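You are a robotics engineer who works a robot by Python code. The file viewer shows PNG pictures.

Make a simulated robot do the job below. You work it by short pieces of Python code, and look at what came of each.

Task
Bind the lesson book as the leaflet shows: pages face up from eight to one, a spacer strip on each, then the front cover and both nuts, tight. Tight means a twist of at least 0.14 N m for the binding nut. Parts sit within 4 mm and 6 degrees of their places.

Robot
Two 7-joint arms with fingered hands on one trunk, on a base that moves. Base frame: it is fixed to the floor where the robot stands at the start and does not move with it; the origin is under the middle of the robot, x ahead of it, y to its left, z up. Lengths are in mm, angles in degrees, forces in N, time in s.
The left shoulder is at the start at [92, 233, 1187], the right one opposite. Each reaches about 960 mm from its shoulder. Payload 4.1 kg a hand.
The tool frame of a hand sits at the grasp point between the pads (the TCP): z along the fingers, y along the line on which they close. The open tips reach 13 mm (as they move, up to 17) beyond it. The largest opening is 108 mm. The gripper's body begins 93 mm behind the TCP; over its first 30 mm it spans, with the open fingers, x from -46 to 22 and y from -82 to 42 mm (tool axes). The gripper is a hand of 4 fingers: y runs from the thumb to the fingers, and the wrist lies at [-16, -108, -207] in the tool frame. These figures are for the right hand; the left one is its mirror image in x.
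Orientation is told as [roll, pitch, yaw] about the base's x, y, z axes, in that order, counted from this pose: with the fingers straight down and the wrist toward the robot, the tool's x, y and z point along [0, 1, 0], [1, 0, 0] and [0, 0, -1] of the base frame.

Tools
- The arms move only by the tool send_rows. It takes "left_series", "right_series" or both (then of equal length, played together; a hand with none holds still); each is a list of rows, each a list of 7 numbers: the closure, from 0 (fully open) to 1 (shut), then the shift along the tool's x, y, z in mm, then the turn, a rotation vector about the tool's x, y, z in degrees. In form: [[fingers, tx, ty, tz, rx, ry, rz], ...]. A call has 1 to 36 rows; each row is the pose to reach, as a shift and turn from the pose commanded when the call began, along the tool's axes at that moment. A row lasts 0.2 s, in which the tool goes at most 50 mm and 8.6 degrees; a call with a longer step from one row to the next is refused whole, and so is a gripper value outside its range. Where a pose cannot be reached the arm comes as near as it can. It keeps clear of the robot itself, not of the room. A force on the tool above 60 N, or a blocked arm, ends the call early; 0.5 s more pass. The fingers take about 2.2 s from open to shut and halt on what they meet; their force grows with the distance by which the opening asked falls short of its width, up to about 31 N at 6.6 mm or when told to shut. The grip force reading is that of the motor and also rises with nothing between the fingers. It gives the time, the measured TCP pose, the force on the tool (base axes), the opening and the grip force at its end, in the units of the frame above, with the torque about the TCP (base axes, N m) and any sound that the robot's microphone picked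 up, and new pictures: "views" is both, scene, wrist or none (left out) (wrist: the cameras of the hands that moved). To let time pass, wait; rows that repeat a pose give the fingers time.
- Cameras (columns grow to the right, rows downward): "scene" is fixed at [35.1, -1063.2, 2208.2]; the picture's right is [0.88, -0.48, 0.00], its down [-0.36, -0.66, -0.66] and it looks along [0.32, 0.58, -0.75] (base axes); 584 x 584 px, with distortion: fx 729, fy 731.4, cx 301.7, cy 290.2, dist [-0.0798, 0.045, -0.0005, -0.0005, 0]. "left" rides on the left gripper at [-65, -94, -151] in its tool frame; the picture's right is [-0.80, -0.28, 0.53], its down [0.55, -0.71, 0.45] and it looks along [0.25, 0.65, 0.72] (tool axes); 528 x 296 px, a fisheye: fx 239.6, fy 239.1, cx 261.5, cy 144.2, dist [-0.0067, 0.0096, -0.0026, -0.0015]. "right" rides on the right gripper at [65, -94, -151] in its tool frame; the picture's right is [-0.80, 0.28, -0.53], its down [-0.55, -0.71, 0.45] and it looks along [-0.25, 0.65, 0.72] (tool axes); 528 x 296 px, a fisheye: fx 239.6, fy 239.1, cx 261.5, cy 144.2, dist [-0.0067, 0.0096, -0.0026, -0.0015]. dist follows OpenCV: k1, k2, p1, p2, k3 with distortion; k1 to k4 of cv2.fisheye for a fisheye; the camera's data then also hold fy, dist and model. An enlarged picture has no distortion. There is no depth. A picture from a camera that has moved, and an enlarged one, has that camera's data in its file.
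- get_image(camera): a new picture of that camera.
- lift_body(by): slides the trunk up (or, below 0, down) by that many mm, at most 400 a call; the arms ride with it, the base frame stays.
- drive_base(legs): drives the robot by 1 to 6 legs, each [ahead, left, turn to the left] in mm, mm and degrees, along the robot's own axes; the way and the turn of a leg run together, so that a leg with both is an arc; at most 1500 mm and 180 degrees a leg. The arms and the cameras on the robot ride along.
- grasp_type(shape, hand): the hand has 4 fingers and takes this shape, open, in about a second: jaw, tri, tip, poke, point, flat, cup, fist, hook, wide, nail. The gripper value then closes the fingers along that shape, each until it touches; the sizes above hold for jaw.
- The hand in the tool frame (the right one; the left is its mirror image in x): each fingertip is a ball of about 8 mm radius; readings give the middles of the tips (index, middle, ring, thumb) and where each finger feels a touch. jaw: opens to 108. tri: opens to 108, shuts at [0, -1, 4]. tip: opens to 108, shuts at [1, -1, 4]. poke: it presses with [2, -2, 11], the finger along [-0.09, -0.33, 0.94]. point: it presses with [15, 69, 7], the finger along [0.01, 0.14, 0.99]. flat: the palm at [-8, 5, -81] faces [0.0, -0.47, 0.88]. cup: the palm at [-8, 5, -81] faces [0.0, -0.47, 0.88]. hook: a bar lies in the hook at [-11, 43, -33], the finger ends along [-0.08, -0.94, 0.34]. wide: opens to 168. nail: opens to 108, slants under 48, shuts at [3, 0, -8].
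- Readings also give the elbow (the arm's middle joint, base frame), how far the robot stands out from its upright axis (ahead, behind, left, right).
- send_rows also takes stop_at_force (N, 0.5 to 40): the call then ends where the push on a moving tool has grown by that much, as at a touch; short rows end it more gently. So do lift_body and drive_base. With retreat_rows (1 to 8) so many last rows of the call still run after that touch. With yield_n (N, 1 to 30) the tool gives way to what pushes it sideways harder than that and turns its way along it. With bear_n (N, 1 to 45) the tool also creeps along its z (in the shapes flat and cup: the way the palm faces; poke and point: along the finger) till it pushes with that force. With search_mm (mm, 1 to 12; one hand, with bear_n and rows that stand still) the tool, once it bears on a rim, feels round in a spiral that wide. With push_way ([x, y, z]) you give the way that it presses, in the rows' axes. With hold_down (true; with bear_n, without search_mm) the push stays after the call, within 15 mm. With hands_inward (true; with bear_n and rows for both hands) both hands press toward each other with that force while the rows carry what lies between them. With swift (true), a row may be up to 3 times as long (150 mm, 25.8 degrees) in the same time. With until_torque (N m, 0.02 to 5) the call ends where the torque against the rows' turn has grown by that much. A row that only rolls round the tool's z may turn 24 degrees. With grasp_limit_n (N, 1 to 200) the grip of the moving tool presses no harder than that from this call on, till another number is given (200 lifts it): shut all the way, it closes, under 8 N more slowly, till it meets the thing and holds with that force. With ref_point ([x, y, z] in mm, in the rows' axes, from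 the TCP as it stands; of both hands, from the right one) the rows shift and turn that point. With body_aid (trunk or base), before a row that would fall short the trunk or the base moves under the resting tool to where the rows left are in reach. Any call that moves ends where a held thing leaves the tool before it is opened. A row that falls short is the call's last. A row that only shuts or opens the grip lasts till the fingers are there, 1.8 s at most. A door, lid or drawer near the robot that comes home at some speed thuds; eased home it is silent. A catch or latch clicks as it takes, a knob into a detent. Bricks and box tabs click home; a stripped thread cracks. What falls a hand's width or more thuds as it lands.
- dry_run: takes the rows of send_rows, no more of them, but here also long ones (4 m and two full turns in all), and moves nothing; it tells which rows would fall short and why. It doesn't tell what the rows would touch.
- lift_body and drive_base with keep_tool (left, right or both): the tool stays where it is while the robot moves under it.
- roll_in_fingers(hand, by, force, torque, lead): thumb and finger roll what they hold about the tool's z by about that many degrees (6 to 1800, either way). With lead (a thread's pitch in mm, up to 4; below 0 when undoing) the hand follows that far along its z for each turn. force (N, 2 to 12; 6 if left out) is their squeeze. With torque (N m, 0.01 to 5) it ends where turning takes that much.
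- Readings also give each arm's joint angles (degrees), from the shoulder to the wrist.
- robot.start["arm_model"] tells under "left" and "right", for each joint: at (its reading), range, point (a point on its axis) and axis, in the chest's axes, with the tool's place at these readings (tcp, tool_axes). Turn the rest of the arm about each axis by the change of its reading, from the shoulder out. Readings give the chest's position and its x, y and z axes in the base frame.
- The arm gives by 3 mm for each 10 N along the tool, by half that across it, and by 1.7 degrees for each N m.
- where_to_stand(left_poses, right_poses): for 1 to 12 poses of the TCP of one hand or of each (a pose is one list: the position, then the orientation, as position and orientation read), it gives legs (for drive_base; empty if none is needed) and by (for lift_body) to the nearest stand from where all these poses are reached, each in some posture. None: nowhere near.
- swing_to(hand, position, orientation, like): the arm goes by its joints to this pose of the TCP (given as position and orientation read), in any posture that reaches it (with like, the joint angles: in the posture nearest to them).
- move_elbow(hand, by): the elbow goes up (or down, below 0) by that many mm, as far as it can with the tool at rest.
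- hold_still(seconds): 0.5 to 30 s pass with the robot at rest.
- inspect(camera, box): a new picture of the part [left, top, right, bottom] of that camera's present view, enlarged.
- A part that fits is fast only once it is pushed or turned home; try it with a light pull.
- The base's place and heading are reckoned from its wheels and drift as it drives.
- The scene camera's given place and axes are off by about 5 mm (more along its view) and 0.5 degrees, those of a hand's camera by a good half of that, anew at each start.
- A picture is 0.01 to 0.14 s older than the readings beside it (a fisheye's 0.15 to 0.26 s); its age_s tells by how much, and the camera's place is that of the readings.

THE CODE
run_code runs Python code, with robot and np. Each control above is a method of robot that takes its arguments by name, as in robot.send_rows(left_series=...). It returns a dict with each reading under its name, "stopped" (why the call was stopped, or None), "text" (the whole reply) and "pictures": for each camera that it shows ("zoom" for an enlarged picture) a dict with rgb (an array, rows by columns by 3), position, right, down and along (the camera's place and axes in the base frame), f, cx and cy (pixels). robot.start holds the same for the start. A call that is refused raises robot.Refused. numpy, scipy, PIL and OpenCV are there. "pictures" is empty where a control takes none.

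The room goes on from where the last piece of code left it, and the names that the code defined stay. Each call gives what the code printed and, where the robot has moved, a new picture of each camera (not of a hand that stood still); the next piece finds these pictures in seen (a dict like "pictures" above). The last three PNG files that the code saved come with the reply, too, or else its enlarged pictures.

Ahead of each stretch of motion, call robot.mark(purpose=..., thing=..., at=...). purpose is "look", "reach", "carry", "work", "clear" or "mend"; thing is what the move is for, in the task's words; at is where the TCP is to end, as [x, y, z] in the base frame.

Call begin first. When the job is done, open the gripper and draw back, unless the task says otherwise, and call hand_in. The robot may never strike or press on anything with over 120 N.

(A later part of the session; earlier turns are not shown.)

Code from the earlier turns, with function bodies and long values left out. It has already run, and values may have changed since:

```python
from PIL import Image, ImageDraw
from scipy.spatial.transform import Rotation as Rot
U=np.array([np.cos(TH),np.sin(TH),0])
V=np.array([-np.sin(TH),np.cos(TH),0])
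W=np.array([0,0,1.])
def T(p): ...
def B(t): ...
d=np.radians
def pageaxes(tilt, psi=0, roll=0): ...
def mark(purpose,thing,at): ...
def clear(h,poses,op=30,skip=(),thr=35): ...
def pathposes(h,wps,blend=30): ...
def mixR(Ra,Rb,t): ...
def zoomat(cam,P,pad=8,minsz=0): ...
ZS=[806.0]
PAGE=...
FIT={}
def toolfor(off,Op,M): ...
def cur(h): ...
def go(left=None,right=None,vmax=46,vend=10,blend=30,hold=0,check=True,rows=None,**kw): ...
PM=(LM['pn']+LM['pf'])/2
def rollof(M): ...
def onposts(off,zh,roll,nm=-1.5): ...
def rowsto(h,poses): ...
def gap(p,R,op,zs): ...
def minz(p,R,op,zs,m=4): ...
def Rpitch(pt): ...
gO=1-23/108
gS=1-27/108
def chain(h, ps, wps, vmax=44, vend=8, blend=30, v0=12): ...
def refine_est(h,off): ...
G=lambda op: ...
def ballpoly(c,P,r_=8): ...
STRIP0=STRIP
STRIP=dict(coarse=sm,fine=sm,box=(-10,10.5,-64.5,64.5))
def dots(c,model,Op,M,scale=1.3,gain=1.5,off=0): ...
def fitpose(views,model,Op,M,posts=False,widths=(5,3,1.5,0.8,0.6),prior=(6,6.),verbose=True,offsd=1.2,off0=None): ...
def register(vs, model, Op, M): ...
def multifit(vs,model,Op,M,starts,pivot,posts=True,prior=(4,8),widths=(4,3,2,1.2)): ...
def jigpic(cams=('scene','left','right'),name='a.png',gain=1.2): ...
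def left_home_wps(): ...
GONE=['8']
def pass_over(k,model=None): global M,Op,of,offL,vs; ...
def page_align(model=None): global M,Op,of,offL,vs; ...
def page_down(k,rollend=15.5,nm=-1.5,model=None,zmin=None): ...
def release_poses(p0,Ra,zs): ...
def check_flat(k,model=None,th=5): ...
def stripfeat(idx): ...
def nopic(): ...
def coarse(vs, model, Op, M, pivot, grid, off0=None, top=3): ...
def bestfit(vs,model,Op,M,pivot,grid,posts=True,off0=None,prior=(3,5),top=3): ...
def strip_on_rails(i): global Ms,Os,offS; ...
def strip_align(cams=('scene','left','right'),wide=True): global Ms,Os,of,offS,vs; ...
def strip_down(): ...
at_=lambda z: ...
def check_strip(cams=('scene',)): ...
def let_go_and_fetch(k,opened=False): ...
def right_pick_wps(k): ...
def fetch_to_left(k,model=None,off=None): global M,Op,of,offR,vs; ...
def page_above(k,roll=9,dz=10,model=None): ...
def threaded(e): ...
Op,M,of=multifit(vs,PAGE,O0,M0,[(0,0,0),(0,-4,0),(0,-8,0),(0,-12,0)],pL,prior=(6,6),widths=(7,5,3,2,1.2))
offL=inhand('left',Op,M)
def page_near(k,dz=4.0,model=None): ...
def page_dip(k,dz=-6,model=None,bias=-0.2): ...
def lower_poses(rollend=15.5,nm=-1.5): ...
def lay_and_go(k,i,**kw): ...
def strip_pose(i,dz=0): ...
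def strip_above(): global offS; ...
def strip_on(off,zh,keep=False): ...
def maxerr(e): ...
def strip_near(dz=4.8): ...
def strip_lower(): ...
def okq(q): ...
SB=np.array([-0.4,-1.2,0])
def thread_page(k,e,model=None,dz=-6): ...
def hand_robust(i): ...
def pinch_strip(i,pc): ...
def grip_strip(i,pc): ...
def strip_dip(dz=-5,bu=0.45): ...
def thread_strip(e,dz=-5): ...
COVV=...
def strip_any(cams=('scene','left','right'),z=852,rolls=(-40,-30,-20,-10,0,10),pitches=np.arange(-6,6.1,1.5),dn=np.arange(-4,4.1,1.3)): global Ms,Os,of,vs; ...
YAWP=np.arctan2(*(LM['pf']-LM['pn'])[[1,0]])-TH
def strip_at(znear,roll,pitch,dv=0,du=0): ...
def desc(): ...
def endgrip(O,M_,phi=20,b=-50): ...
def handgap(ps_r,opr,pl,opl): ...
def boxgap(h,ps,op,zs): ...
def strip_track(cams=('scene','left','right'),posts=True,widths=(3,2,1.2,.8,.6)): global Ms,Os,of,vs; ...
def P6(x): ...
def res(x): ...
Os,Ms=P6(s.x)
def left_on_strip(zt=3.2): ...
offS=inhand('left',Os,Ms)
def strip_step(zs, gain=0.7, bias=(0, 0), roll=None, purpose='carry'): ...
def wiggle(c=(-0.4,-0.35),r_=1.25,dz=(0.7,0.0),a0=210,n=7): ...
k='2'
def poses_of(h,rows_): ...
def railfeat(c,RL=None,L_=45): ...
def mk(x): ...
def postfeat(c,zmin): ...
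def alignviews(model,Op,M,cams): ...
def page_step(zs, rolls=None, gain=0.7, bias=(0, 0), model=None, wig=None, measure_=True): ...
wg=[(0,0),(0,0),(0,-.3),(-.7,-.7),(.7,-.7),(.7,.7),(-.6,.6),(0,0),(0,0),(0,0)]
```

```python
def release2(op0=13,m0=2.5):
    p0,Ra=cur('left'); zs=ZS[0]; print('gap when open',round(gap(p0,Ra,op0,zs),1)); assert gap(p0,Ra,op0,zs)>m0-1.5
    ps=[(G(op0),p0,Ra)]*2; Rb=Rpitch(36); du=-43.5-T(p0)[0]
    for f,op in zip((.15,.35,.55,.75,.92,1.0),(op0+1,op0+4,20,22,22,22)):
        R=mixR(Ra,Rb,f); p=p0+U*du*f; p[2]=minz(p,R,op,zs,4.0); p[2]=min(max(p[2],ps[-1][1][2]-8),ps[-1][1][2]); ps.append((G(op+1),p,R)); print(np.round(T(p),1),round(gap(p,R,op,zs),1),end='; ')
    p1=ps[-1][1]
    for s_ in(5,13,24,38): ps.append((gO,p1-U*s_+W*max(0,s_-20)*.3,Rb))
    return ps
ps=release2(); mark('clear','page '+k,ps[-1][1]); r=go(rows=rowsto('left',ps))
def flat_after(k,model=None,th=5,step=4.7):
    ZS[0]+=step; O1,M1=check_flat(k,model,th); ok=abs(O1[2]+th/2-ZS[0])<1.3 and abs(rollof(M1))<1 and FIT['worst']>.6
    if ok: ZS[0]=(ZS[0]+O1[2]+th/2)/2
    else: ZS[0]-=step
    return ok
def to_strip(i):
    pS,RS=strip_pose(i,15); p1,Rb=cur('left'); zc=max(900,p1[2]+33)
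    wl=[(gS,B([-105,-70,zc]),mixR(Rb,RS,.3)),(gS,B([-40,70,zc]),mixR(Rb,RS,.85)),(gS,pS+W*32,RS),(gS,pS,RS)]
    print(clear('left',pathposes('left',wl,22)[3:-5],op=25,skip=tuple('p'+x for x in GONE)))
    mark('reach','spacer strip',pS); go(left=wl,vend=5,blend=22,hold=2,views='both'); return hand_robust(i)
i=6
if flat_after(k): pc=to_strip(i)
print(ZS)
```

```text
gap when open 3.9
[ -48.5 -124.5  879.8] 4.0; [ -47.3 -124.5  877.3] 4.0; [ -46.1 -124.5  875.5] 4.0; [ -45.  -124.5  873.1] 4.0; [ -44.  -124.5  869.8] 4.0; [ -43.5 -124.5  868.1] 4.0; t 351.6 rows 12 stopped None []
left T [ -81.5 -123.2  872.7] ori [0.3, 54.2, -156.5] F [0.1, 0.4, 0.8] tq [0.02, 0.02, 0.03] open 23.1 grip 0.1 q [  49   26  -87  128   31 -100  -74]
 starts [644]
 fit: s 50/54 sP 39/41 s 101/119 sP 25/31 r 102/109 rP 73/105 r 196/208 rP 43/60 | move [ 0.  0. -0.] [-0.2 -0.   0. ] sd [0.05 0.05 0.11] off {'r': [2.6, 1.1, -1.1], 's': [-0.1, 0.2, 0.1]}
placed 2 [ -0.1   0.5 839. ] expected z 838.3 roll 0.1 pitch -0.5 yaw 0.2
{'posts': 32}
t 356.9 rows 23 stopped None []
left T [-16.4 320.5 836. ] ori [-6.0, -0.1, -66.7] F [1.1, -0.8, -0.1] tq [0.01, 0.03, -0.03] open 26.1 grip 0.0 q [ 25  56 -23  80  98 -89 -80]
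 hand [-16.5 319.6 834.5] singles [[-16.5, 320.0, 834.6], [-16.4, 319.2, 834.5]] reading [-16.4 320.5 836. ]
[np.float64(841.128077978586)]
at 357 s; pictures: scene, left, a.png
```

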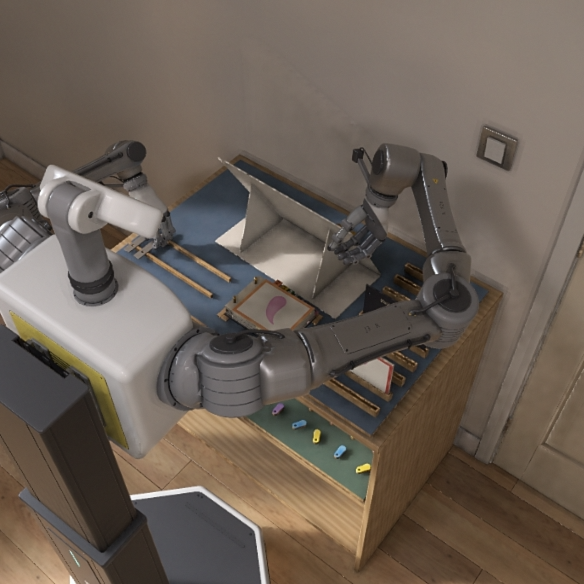

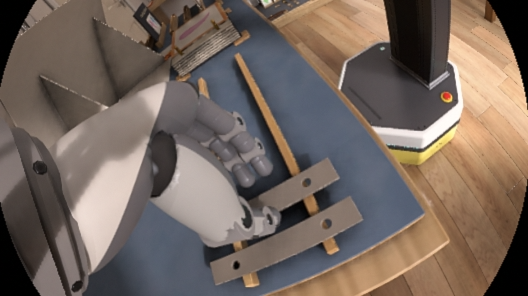

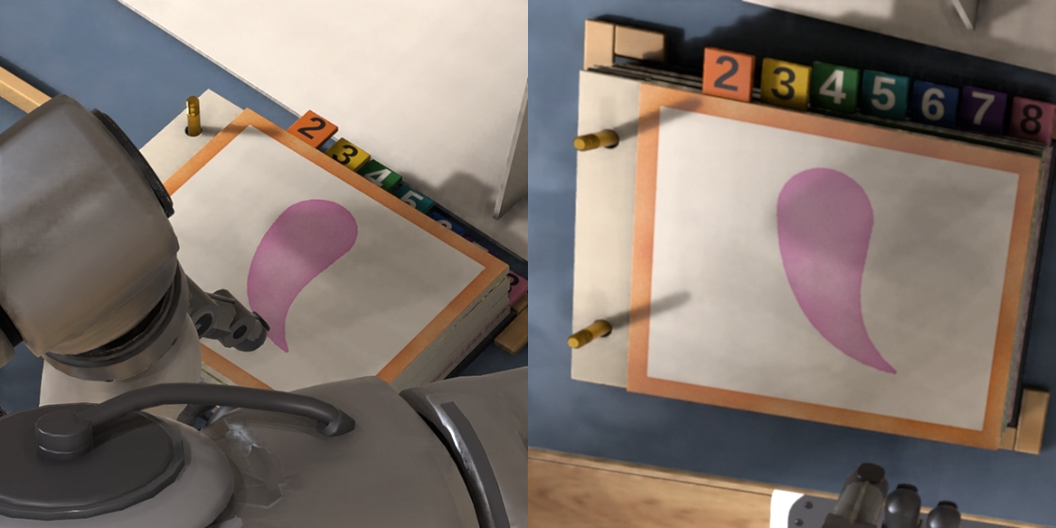

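```python
def strip_above(dz=8):
    global offS
    offS=(offS[0]*[1,.3,0]+[0,0,2.9],offS[1])
    p0,Ra=cur('left'); p,R=strip_on(offS,PM[2]+dz); p=p+SB[0]*U+SB[1]*V; mark('carry','spacer strip',p)
    ps=[(1,p0+W*z,Ra) for z in(2.5,8,17)]
    ps=chain('left',ps,[(1,p0+W*64-V*8,Ra),(1,p+W*20,R),(1,p,R)],vmax=36,vend=4,blend=14); ps+=[ps[-1]]*2
    r=go(rows=rowsto('left',ps),views='both')
    if r['stopped']: raise RuntimeError('lost')
    return strip_align()
mark('reach','spacer strip',strip_pose(i)[0]); grip_strip(i,pc); e=strip_above(8.5)
```

```text
t 358.2 rows 6 stopped None []
left T [-17.2 320.5 819.5] ori [-6.0, -0.1, -66.7] F [0.2, -0.7, 0.3] tq [-0.01, 0.05, -0.02] open 26.1 grip 0.1 q [ 25  55 -23  78  97 -88 -82]
 hand [-16.7 319.5 819.1] singles [[-16.7, 320.3, 818.9], [-16.7, 318.7, 819.3]] reading [-17.2 320.5 819.5]
t 359.6 None ['left_touch: [[-9.1, 10.7, 4.4], [9.5, 8.7, 3.6], [26.9, 8.2, 1.0], [1.4, -10.6, 3.0]]']
left T [-17.2 320.5 819.5] ori [-6.0, -0.1, -66.7] F [-0.1, 0.7, -0.1] tq [0.01, 0.06, -0.02] open 17.8 grip 5.3 q [ 25  55 -23  78  97 -88 -82]
[[-8.7, 14.8, 4.7], [8.8, 15.7, 4.1], [28.0, 14.7, 0.4], [-0.6, -16.9, 3.1]]
 coarse [0. 0. 0. 0. 0. 3.] [173, 172, 170]
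 fit: s 83/95 l 87/100 | move [-0.2  0.  -0. ] [-0.   0.1  0. ] sd [0.75 0.85 0.86] off {'l': [-0.5, 0.4, 0.3], 's': [0.5, -0.3, -0.3]}
strip [-10.1 321.4 815.9] roll -1.8 pitch -0.3 yaw 3.5 [ 6.9 -1.9  2.4]
t 364.4 rows 18 stopped None ['left_touch: [[-8.6, 10.1, 4.8], [10.1, 9.3, 3.9], [27.7, 8.4, 0.0], [1.2, -10.2, 3.2]]']
left T [ -5.5  -2.  867.7] ori [-5.5, -1.6, -69.6] F [-0.2, 0.1, -0.7] tq [-0.02, 0.01, 0.02] open 17.1 grip 5.7 q [ 32  38 -36 106  81 -80 -43]
 coarse [ 1.  -1.  -1.2  0.   0.   1.5] [383, 386, 384]
 fit: s 90/100 sP 56/56 l 88/99 lP 37/49 r 93/102 rP 26/34 | move [0. 0. 0.] [-0.  0. -0.] sd [0.08 0.1  0.17] off {'l': [-0.3, 1.6, 0.8], 'r': [0.9, 1.6, -1.8], 's': [-0.0, -0.0, -0.0]}
[array([-0.53, -3.37,  4.16]), array([-0.69, -1.95,  5.28])] roll 0.7 pitch 0.8 [6.2 0.4 3.8]
at 364 s; pictures: scene, left, a.png
```

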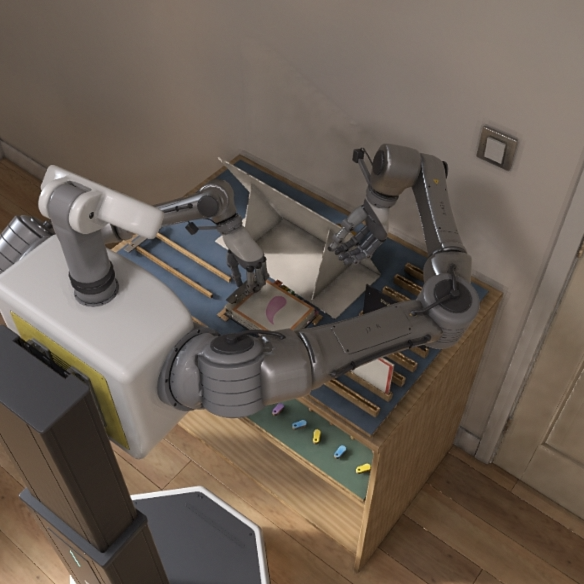

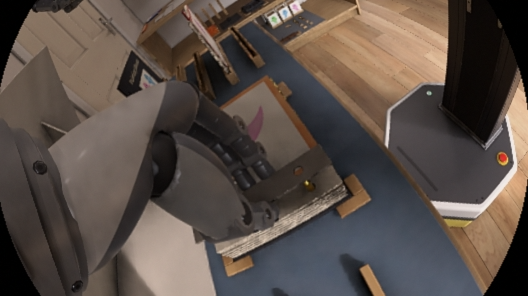

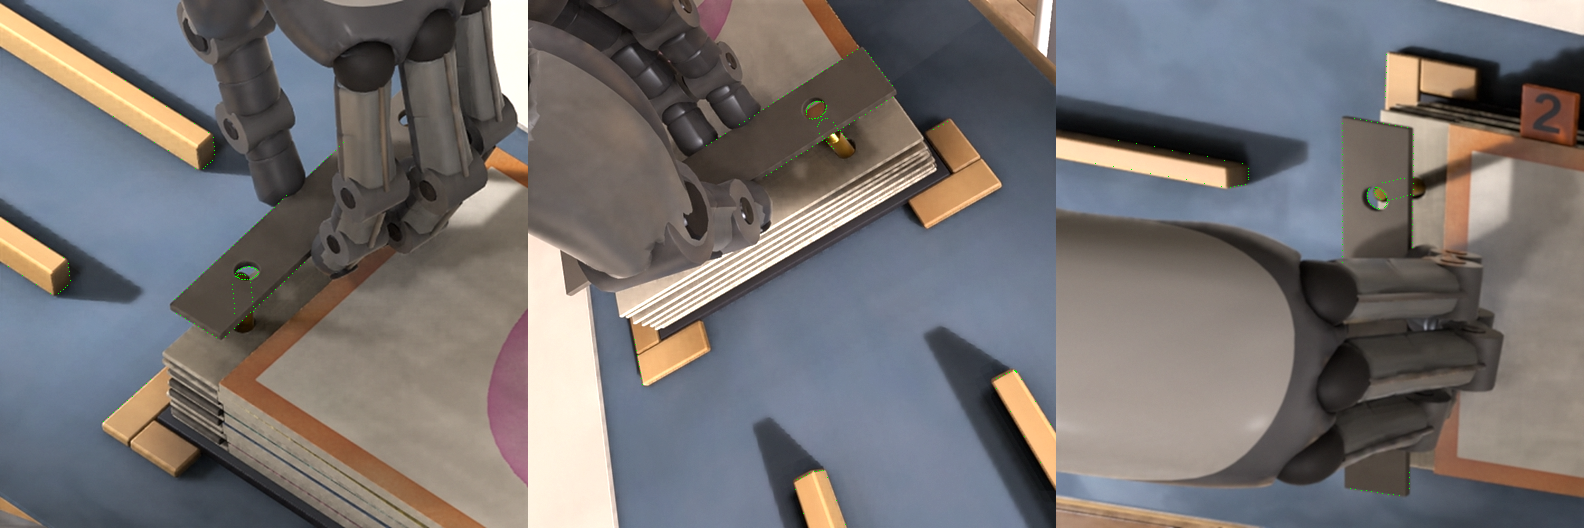

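```python
e=strip_step([4.8,4.3,3.8,3.8,3.8],gain=0.8,bias=(0.1,-0.2),roll=5)
if maxerr(e)<1.35 and FIT['worst']>.6: e=strip_step([2.8,1.4,-0.2,-2.2,-4.2,-5.4,-5.4,-5.4],gain=0.55,bias=(0.1,-0.2),roll=5)
```

```text
t 365.9 rows 5 stopped None ['left_touch: [[-9.9, 9.9, 3.7], [8.5, 8.7, 3.8], [28.7, 7.8, 0.8], [0.7, -10.9, 2.9]]']
left T [ -5.3   2.3 868.9] ori [-5.8, -6.0, -70.9] F [-0.1, -0.4, -0.9] tq [0.0, 0.02, 0.01] open 17.4 grip 5.3 q [ 31  38 -34 104  86 -80 -48]
 coarse [-0.75  0.    1.   -1.    0.    0.  ] [393]
 fit: s 84/95 sP 55/60 l 83/100 lP 46/55 r 98/104 rP 26/34 | move [ 0. -0.  0.] [-0.  0. -0.] sd [0.09 0.1  0.15] off {'l': [-0.0, 0.2, 0.6], 'r': [1.3, 1.5, -1.3], 's': [-0.0, -0.0, -0.0]}
[array([0.3 , 0.94, 6.03]), array([0.15, 0.09, 4.84])] roll 6.4 pitch -0.8 [ 6.2 -0.7  2.1]
t 368.0 rows 8 stopped None ['left_touch: [[-9.2, 10.5, 4.6], [9.4, 9.1, 3.7], [27.4, 7.8, -0.6], [1.2, -11.4, 4.0]]']
left T [ -6.    1.1 858.2] ori [-5.4, -4.3, -70.1] F [0.3, -0.1, 0.8] tq [0.03, 0.02, -0.01] open 17.6 grip 5.5 q [ 31  38 -36 104  83 -79 -47]
 coarse [ 0.75  0.    1.    1.    0.   -1.  ] [350]
 fit: s 76/83 sP 50/60 l 84/93 lP 33/47 r 82/93 rP 27/35 | move [-0. -0. -0.] [-0.  0.  0.] sd [0.09 0.1  0.15] off {'l': [0.3, 0.4, 1.7], 'r': [1.4, 1.0, -0.4], 's': [0.0, -0.0, -0.0]}
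[array([-0.31,  0.24, -5.54]), array([-0.46, -0.42, -4.75])] roll 4.5 pitch 0.6 [ 5.7 -0.4  2. ]
at 368 s; pictures: scene, left, a.png
```

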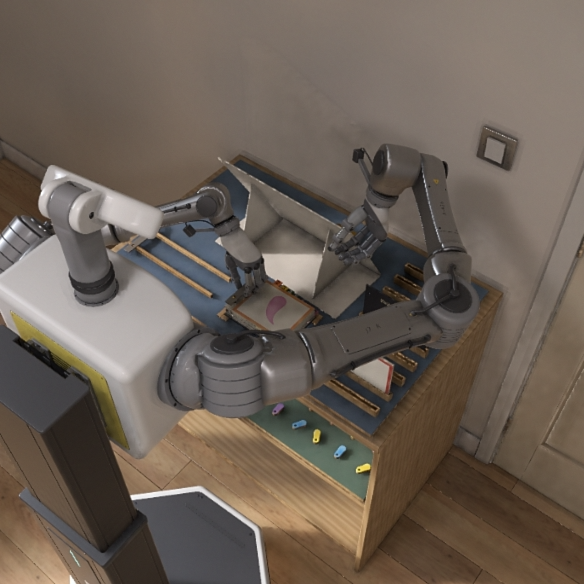

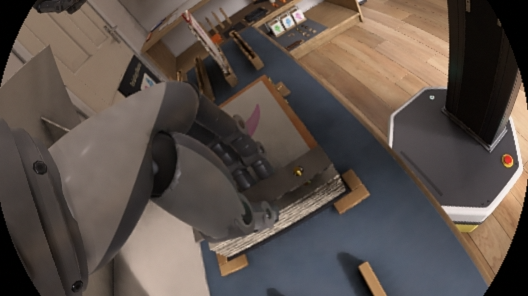

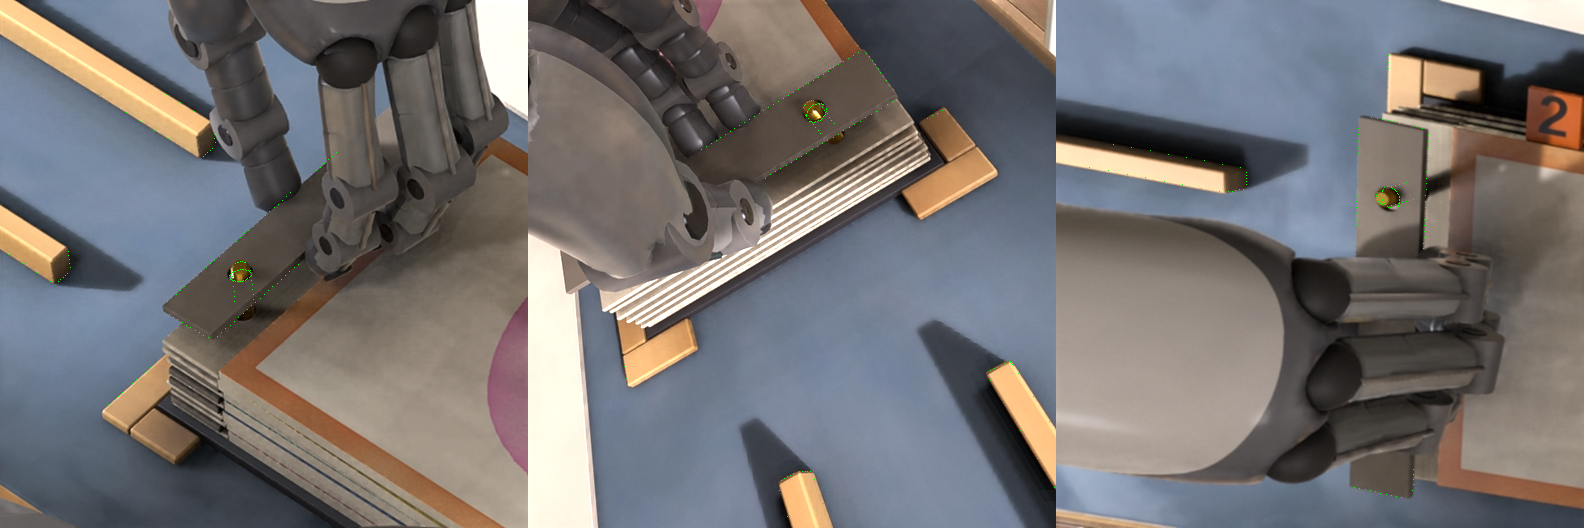

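```python
def strip_step(zs,gain=0.7,bias=(0.1,-0.2),roll=None,wig=None,purpose='carry'):
    ps=[]; Mt=Rot.from_euler('z',YAWP).as_matrix()@pageaxes(0,0,rollof(Ms)); Mt=mixR(Ms,Mt,gain)
    if roll is not None: Mt=Rot.from_rotvec(-U*d(roll-rollof(Ms))).as_matrix()@Mt
    er=(Os-PM)*[1,1,0]-bias[0]*U-bias[1]*V; xy=PM+er*(1-gain)+bias[0]*U+bias[1]*V
    for j,z_ in enumerate(zs):
        w_=wig[j] if wig is not None else (0,0); ps.append((1,)+toolfor(offS,np.array([xy[0],xy[1],PM[2]+z_+1.5])+w_[0]*U+w_[1]*V,Mt))
    mark(purpose,'spacer strip',ps[-1][1]); r=go(rows=rowsto('left',ps),views='both'); print(r.get('left_mean force'))
    if r['stopped']: raise RuntimeError('lost')
    return strip_align(wide=False)
wg=[(0,0),(0,0),(0,0),(-.8,-.6),(.3,-1.0),(1.0,0),(.3,1.0),(-.8,.6),(0,0),(0,0),(0,0)]
e=strip_step([-6.4,-7.8,-9.0,-9.6,-9.9,-10.1,-10.3,-10.5,-10.6,-10.6,-10.6],gain=0.55,wig=wg)
```

```text
t 370.7 rows 11 stopped None ['left_touch: [[-9.0, 10.3, 3.8], [11.4, 11.2, 8.0], [27.0, 7.6, 0.7], [1.4, -10.5, 3.0]]']
left T [ -4.9   0.7 853.2] ori [-5.7, -4.8, -70.2] F [0.0, -0.1, 1.0] tq [0.01, 0.02, 0.03] open 17.1 grip 5.7 q [ 31  37 -36 103  84 -79 -48]
[-0.56, 0.25, 0.89]
 coarse [0.75 0.   1.   1.   0.   0.  ] [364]
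 fit: s 77/87 sP 54/63 l 81/98 lP 43/62 r 80/96 rP 32/45 | move [ 0.  0. -0.] [ 0.   0.2 -0. ] sd [0.07 0.08 0.14] off {'l': [0.8, 0.9, 1.1], 'r': [0.1, 1.8, -2.4], 's': [0.0, 0.1, 0.1]}
[array([  0.62,  -0.48, -10.52]), array([ 0.48, -0.88, -9.37])] roll 5.2 pitch 0.8 [6.2 0.  1.5]
at 371 s; pictures: scene, left, a.png
```

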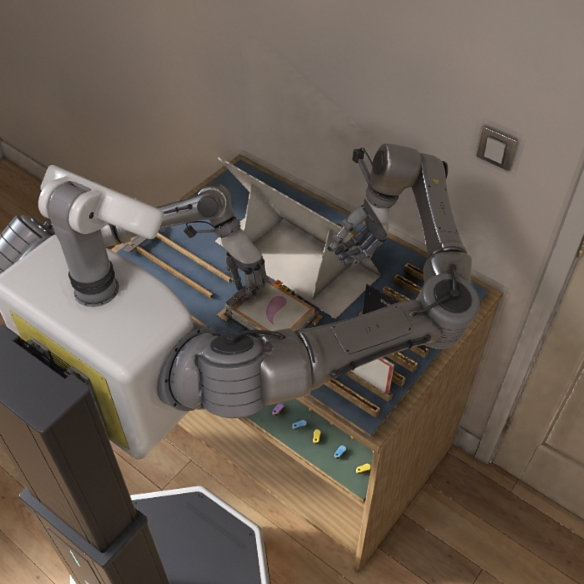

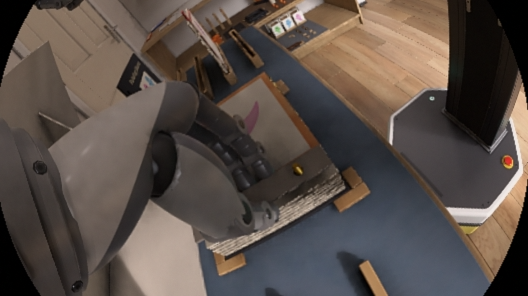

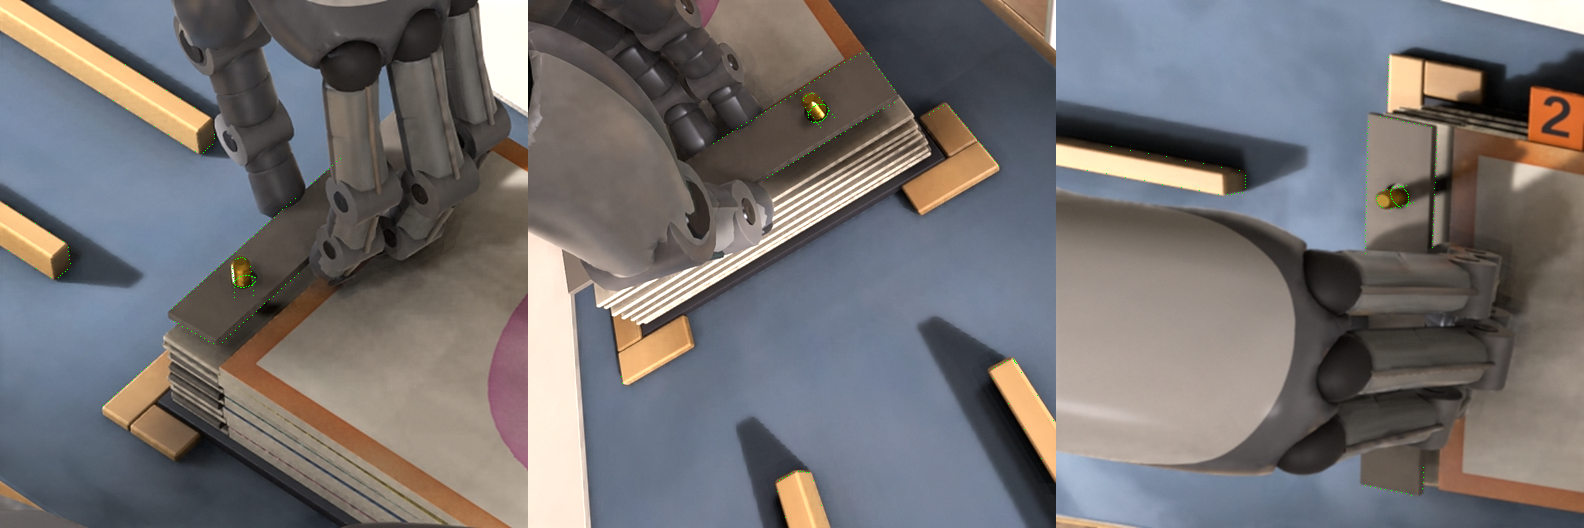

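```python
p0,Ra=cur('left'); mark('clear','spacer strip',p0+W*14)
r=go(rows=rowsto('left',[(G(30),p0,Ra),(G(30),p0,Ra),(G(30),p0+W*3,Ra),(G(30),p0+W*14,Ra)]),views='none')
def strip_flat():
    O0,M0=np.array([PM[0],PM[1],ZS[0]-1.5]),pageaxes(0); vs=alignviews(STRIP,O0,M0,('scene','left','right'))
    O1,M1,of=bestfit(vs,STRIP0,O0,M0,O0,dict(da=[-1,0,1],db=[-1,0,1],dn=[-1,0,1,2.5,4,6,8,10],pitch=np.arange(-8,8.1,2)),top=2)
    print('strip lies',np.round(T(O1),1),'expected z %.1f'%O0[2],'roll %.1f pitch %.1f'%(rollof(M1),np.degrees(np.arcsin(M1[2,1]))))
    Image.fromarray(np.hstack([dots(c,STRIP0,O1,M1,1.0,off=of[k_],gain=1.3) for k_,c in vs])).save('b.png'); return abs(O1[2]-O0[2])<1.2 and abs(M1[2,1])<.02
ok=strip_flat(); print(ok)
k='1'
if ok: r=let_go_and_fetch(k,opened=True); jigpic(('scene',))
```

```text
t 373.0 rows 4 stopped None []
left T [ -6.8   1.3 867.9] ori [-5.7, -4.6, -70.2] F [-0.4, 0.0, 0.3] tq [0.01, 0.0, 0.0] open 28.3 grip 0.0 q [ 31  38 -35 105  84 -79 -46]
 coarse [-1.  0.  1.  0.  0.  0.] [405, 342]
 fit: s 95/102 sP 60/73 l 88/98 lP 47/62 r 80/90 rP 37/53 | move [-0.  0.  0.] [ 0.  0. -0.] sd [0.06 0.07 0.13] off {'l': [0.6, 1.1, 1.2], 'r': [2.1, 0.6, 0.5], 's': [-0.0, 0.0, 0.0]}
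strip lies [  0.6   1.4 840.1] expected z 839.6 roll -0.8 pitch 0.2
True
{'posts': 22} {}
t 378.8 rows 25 stopped None []
left T [ -82.2 -222.9 1023. ] ori [-179.8, 54.9, -1.2] F [0.2, -0.2, 0.1] tq [0.02, -0.02, 0.01] open 28.2 grip 0.1 q [  58   17 -118  114  -45  -99  -67]
right T [ -19.4 -360.   919.6] ori [0.2, 0.0, 23.4] F [0.1, 0.1, -0.6] tq [0.0, -0.02, -0.01] open 19.3 grip 0.1 q [  48   68  -63  127 -145   73 -101]
at 379 s; pictures: scene, right, left, b.png, a.png
```

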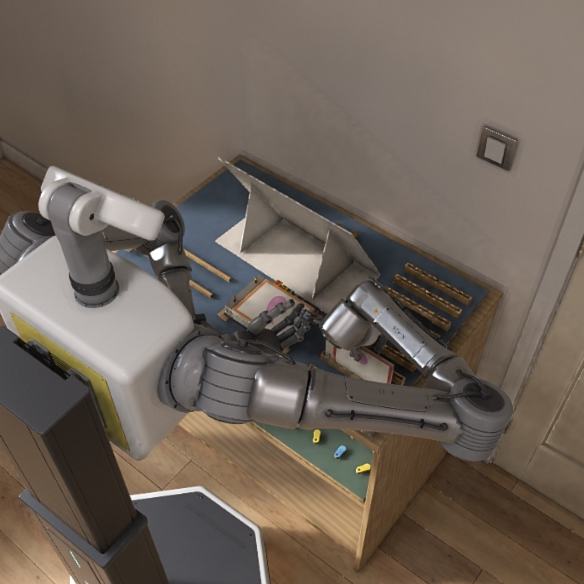

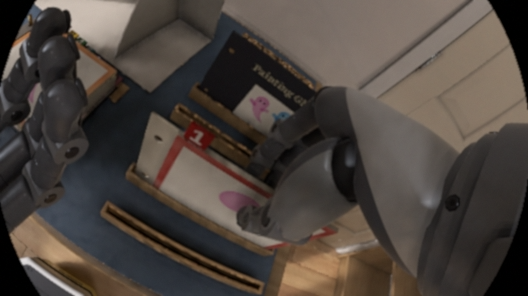

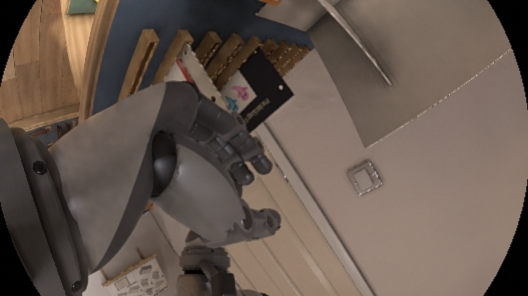

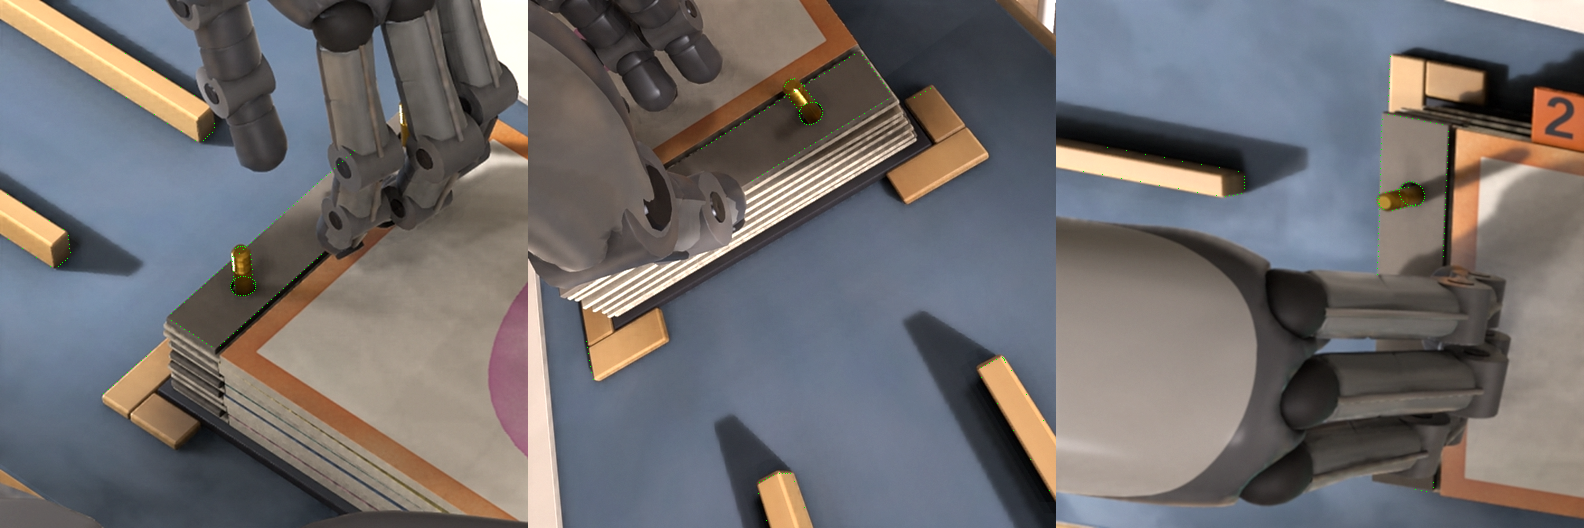

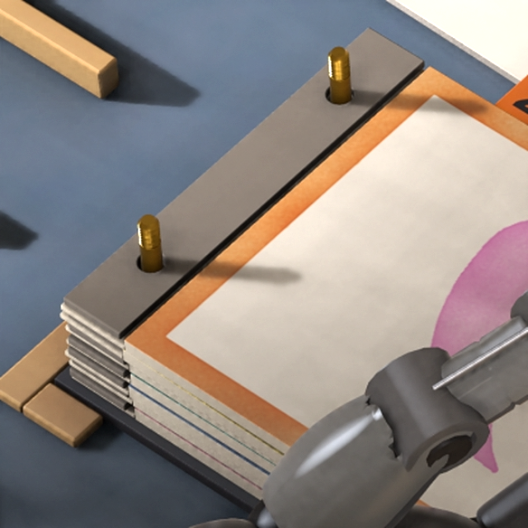

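```python
ZS[0]=841.4
COVV.append(('right',zoomat('right',[B([138,-255,800]),B([138,-255,940]),B([138,-400,800]),B([138,-400,940])],pad=2)))
q=fetch_to_left(k); assert okq(q); pass_over(k); e=page_above(k,roll=13.5,dz=9)
```

```text
{'hand': 39} {}
t 380.1 None ['right_touch: [[8.6, 0.9, 5.4], [-10.2, 1.7, 4.0], [-26.4, 1.0, 1.3], [0.9, -4.1, 4.3]]']
right T [ -19.3 -360.   919.7] ori [0.2, 0.0, 23.4] F [0.2, -0.5, 0.6] tq [-0.06, 0.06, 0.0] open 0.0 grip 31.3 q [  48   68  -63  127 -145   73 -101]
[[8.8, 8.1, 4.5], [-10.7, 6.1, 3.9], [-27.4, 7.3, -0.3], [1.1, -10.2, 3.3]]
t 384.0 rows 17 stopped None ['right_touch: [[9.0, 2.0, 5.3], [-9.3, 1.0, 3.1], [-26.7, 0.5, 0.4], [1.2, -2.7, 2.8]]']
right T [  11.8 -219.6 1076.1] ori [3.2, 53.8, 0.6] F [-0.2, 0.5, -0.1] tq [0.03, -0.03, 0.0] open 0.0 grip 30.7 q [  69   47  -58   84  -82   97 -102]
 fit: s 185/195 l 142/165 r 138/153 | move [-0.9 -1.3  3.4] [0.4 2.9 0.2] sd [0.7  0.7  0.72] off {'l': [0.4, 0.9, -0.2], 'r': [0.8, 0.5, -0.7], 's': [-1.3, -1.4, 0.9]}
left TCP in page [128.5 -48.5   3.3]
t 385.5 None ['left_touch: [[-10.0, 1.0, 3.7], [10.4, 0.1, 3.5], [27.7, 0.4, 1.9], [-1.2, -5.0, 3.1]]', 'right_touch: [[9.0, 2.2, 5.3], [-10.0, 1.4, 3.2], [-26.6, 0.8, 0.2], [0.7, -3.3, 4.2]]']
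left T [ -82.1 -221.  1022.5] ori [-179.8, 54.9, -1.1] F [-0.3, 0.0, 0.4] tq [0.05, 0.02, -0.06] open 2.4 grip 31.2 q [  58   17 -118  114  -45  -99  -67]
[[-10.1, 6.1, 4.2], [10.0, 6.4, 3.3], [28.1, 4.9, 2.6], [-1.1, -9.8, 3.2]]
t 388.6 rows 4 stopped None ['left_touch: [[-9.8, 1.7, 4.8], [9.7, -0.4, 3.6], [25.7, -1.5, -0.8], [0.0, -4.1, 2.7]]']
right T [  46.1 -234.8 1102.8] ori [3.1, 54.3, 0.7] F [0.4, -0.8, 0.0] tq [0.0, -0.02, 0.0] open 20.8 grip 0.0 q [  72   47  -58   76  -81  100 -108]
 fit: s 191/204 l 164/186 r 143/170 | move [ 1.5  1.3 -3. ] [-0.2 -3.4 -0.1] sd [0.69 0.7  0.71] off {'l': [0.4, 1.2, -0.7], 'r': [1.3, 0.1, -0.5], 's': [-1.6, -1.4, 1.1]}
in left [-125.5   13.9   51.9] [ 0.4 -7.1 -1. ]
t 391.5 rows 12 stopped None ['left_touch: [[-9.9, 1.3, 5.0], [9.3, 0.1, 3.3], [27.2, -3.3, -0.1], [-0.3, -2.7, 3.0]]']
left T [ -47.8 -121.3  899.8] ori [85.5, 83.3, -69.6] F [-0.2, 0.8, -0.3] tq [-0.03, -0.01, -0.03] open 0.2 grip 31.0 q [  46   24 -103  119  -14  -99  -64]
 starts [1089]
 fit: s 109/127 sP 55/56 s 186/200 sP 27/29 l 101/118 lP 58/63 l 173/191 lP 3/4 r 123/130 rP 41/59 r 199/205 rP 2/3 | move [ 0.1 -0.   0.1] [-0. -0. -0.] sd [0.08 0.09 0.13] off {'l': [0.4, 1.6, -1.1], 'r': [1.7, 0.1, -0.4], 's': [-0.1, -0.0, 0.0]}
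[array([ 0.78, -0.05,  8.72]), array([ 0.64, -0.56,  8.86])] roll 14.7 pitch 0.1
at 391 s; pictures: scene, right, left, a.png
```

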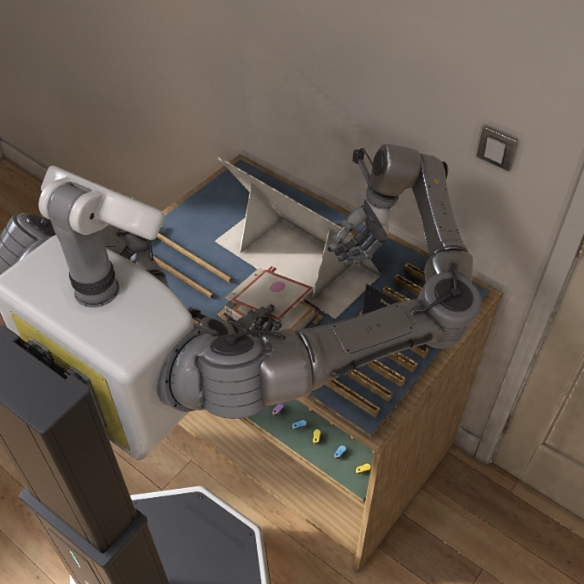

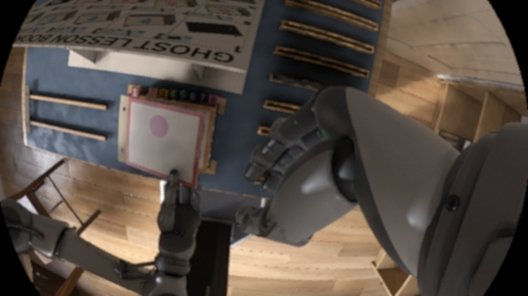

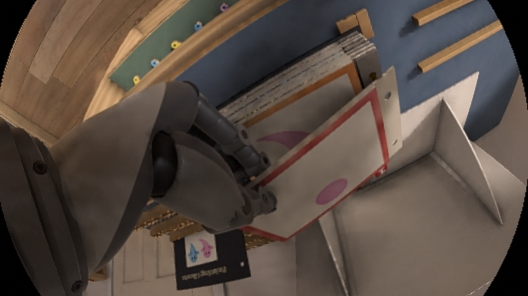

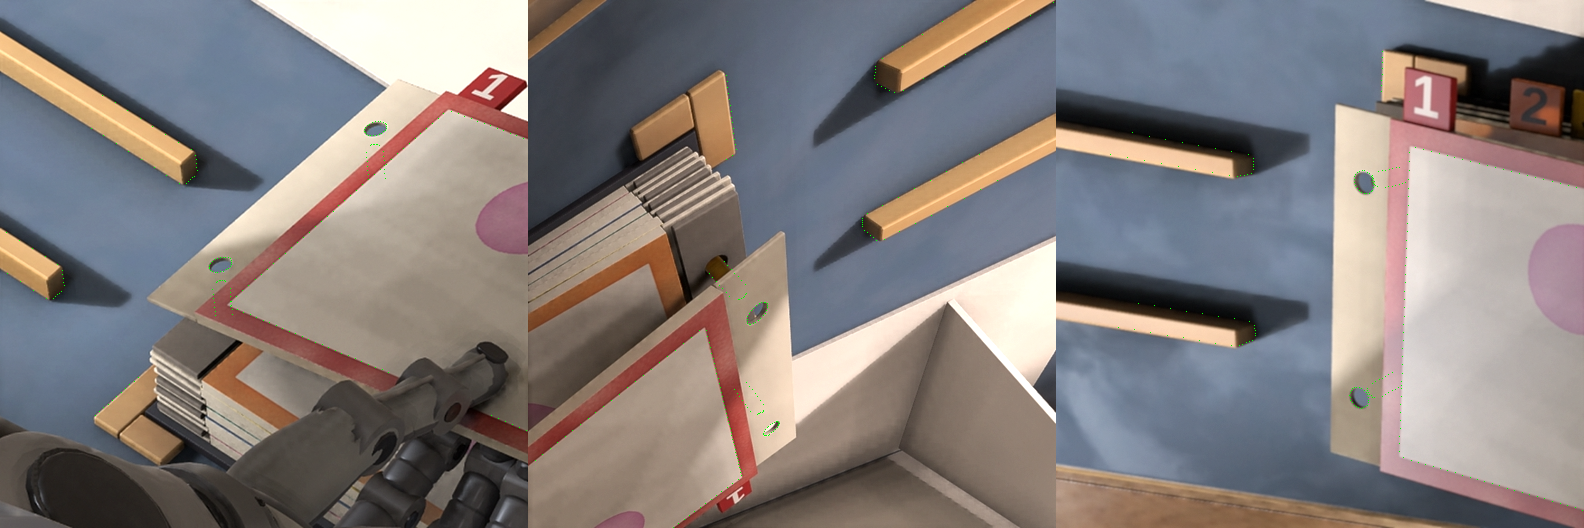

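```python
e=page_step([7,4.6,2.4,0.4,-2,-4.4,-5.5,-5.5,-5.5],rolls=[14.7,14.7,14.7,14.8,14.9,15,15.1,15.1,15.1],gain=0.8,bias=(-0.2,-0.35))
for ro in(16,17,18):
    p,R=onposts(offL,847.8,ro,-1.5); print(ro,round(p[2],1),[round(minz(p,R,op,ZS[0],3),1) for op in(2,10,13)])
```

```text
finger gaps [16.2 14.2 12.4 10.7  8.6  6.6  5.8  5.8  5.8]
t 393.8 rows 9 stopped None ['left_touch: [[-10.2, 1.6, 4.6], [9.0, 0.1, 3.0], [26.8, -1.7, 0.3], [-0.3, -3.7, 3.2]]']
left T [ -50.4 -122.7  884.6] ori [84.4, 83.3, -70.1] F [-0.4, 1.1, -0.2] tq [-0.01, 0.02, 0.05] open 0.2 grip 31.3 q [  45   24 -103  117  -15  -98  -63]
 starts [1114]
 fit: s 118/122 sP 60/68 s 184/197 sP 33/40 l 110/114 lP 59/73 l 183/187 lP 0/14 r 99/117 rP 47/73 r 186/197 rP 19/21 | move [ 0.1 -0.   0.1] [-0. -0. -0.] sd [0.06 0.08 0.09] off {'l': [0.2, 1.1, -0.4], 'r': [1.7, -0.1, 0.2], 's': [-0.1, 0.1, 0.2]}
[array([-0.63, -0.42, -5.17]), array([-0.77, -0.67, -5.13])] roll 14.3 pitch 0.0
16 882.8 [np.float64(882.6), np.float64(886.2), np.float64(887.6)]
17 884.9 [np.float64(882.7), np.float64(886.3), np.float64(887.6)]
18 887.0 [np.float64(882.7), np.float64(886.3), np.float64(887.7)]
at 394 s; pictures: scene, left, a.png
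```

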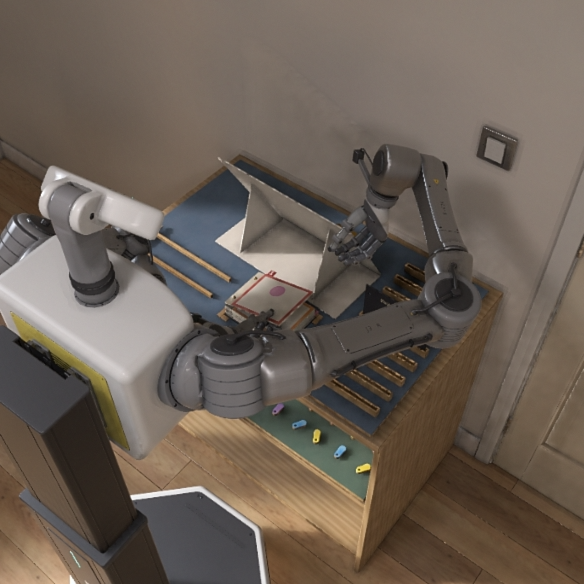

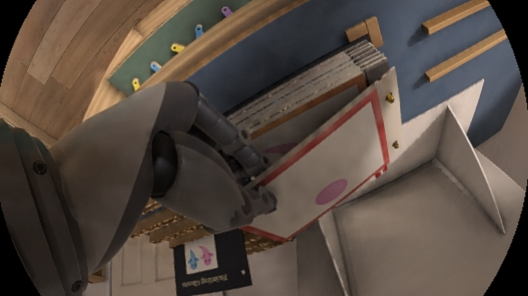

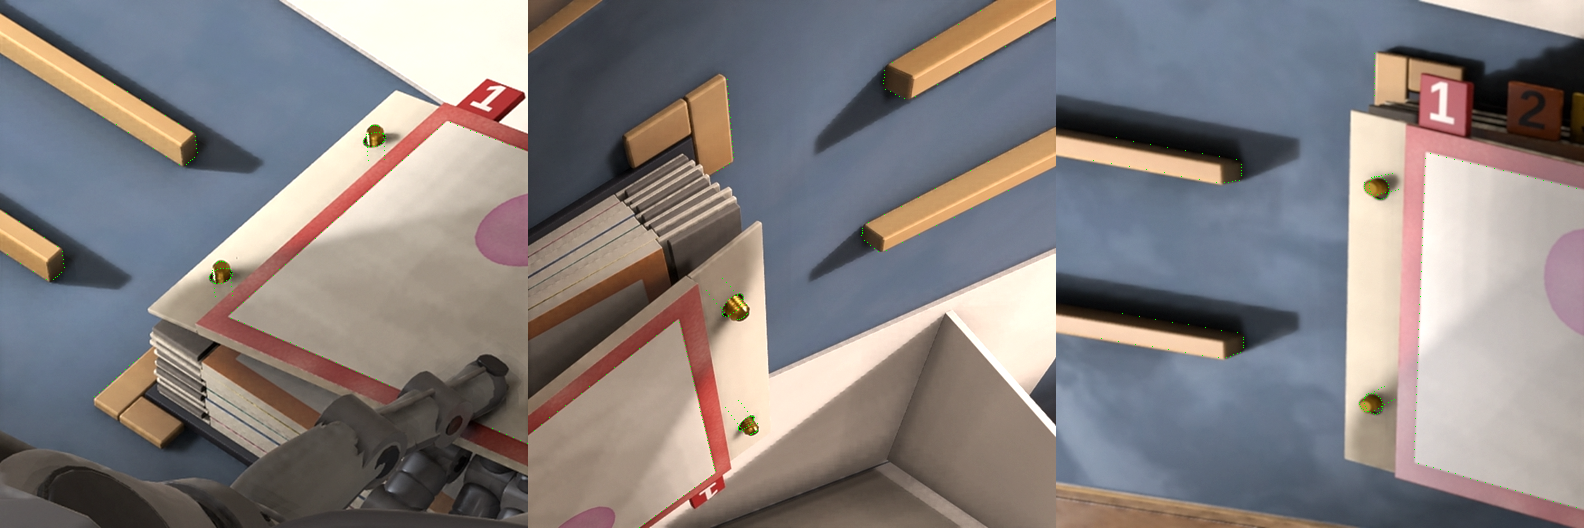

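```python
e=page_step([-6.5,-8.2,-9.8,-10.8,-11.2,-11.4,-11.5,-11.6,-11.6,-11.6],rolls=[15,15.9,16.8,17.4,17.6,17.7,17.8,17.8,17.8,17.8],gain=0.6,bias=(0.1,-0.1),wig=[(0,0),(0,0),(0,-.3),(-.7,-.7),(.7,-.7),(.7,.7),(-.6,.6),(0,0),(0,0),(0,0)])
```

```text
finger gaps [5.6 5.8 6.  6.5 6.  6.  6.6 6.2 6.2 6.2]
t 396.3 rows 10 stopped None ['left_touch: [[-9.8, 2.1, 4.7], [8.6, 0.4, 2.9], [26.8, -2.8, 1.1], [0.4, -4.0, 2.3]]']
left T [ -47.3 -120.6  885.9] ori [86.0, 79.6, -68.5] F [0.5, 0.8, -0.2] tq [-0.02, 0.02, 0.02] open 0.2 grip 31.0 q [  44   25 -103  118  -16  -95  -61]
 starts [1138]
 fit: s 115/126 sP 66/82 s 183/198 sP 38/54 l 104/112 lP 60/87 l 181/190 lP 14/28 r 103/122 rP 57/85 r 187/202 rP 21/32 | move [0.1 0.  0. ] [ 0.  0. -0.] sd [0.04 0.05 0.08] off {'l': [1.0, 0.6, 0.4], 'r': [1.6, 0.0, 0.1], 's': [-0.2, 0.2, 0.2]}
[array([  0.64,  -0.04, -12.56]), array([  0.5 ,   0.2 , -12.52])] roll 17.9 pitch 0.0
at 396 s; pictures: scene, left, a.png
```

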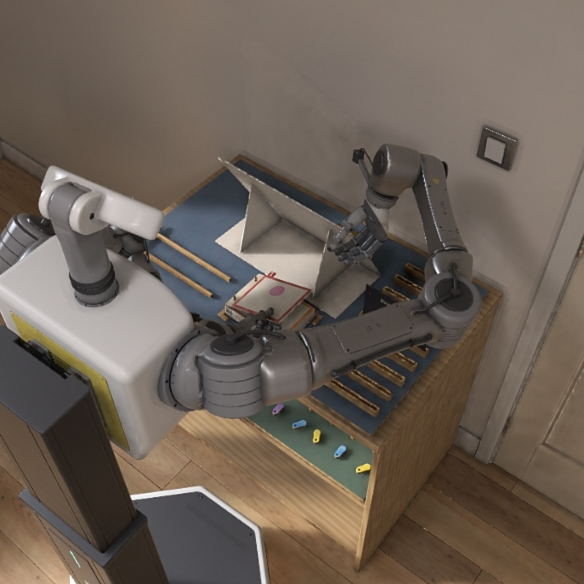

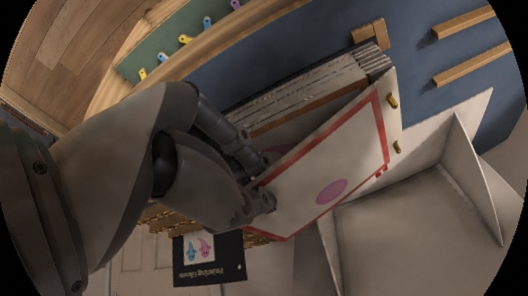

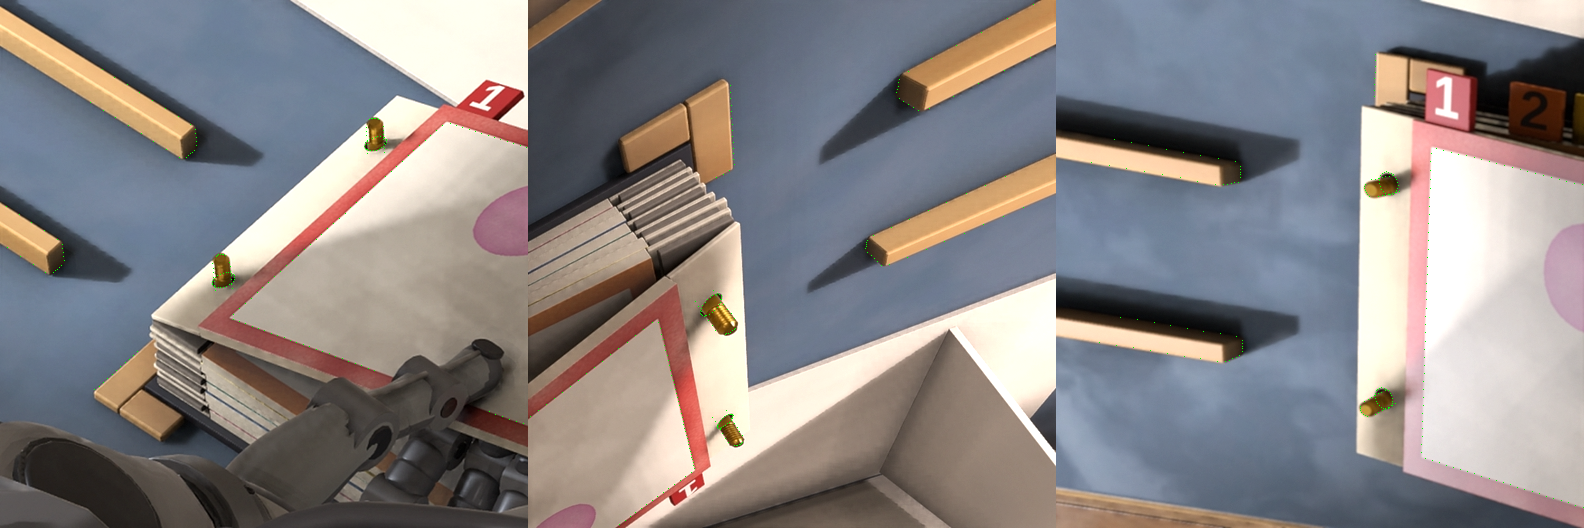

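```python
ps=release2(op0=11,m0=2.0); mark('clear','page '+k,ps[-1][1]); r=go(rows=rowsto('left',ps))
i=7
if flat_after(k,step=4.9): pc=to_strip(i)
print(ZS)
```

```text
gap when open 2.5
[ -47.1 -120.3  884.3] 4.0; [ -46.2 -120.3  882.2] 4.0; [ -45.4 -120.3  880.8] 4.0; [ -44.5 -120.3  878.4] 4.0; [ -43.8 -120.3  875.1] 4.0; [ -43.5 -120.3  873.4] 4.0; t 400.1 rows 12 stopped None []
left T [ -81.3 -119.6  880. ] ori [-0.2, 54.1, -156.5] F [0.4, 0.6, 0.4] tq [0.02, 0.0, 0.03] open 21.8 grip 0.1 q [  50   26  -88  129   32 -100  -73]
 starts [165]
 fit: s 11/18 sP 22/26 s 15/42 sP 12/14 r 11/14 rP 59/69 r 26/46 rP 23/27 | move [-0.9  1.3 -2.1] [ 0.6 -0.4 -0.5] sd [0.11 0.14 0.2 ] off {'r': [1.5, -0.1, -0.5], 's': [-0.0, 0.1, 0.1]}
placed 1 [  4.6   2.9 835.2] expected z 843.8 roll 1.9 pitch 2.4 yaw -1.1
[841.4]
at 400 s; pictures: scene, left, a.png
```

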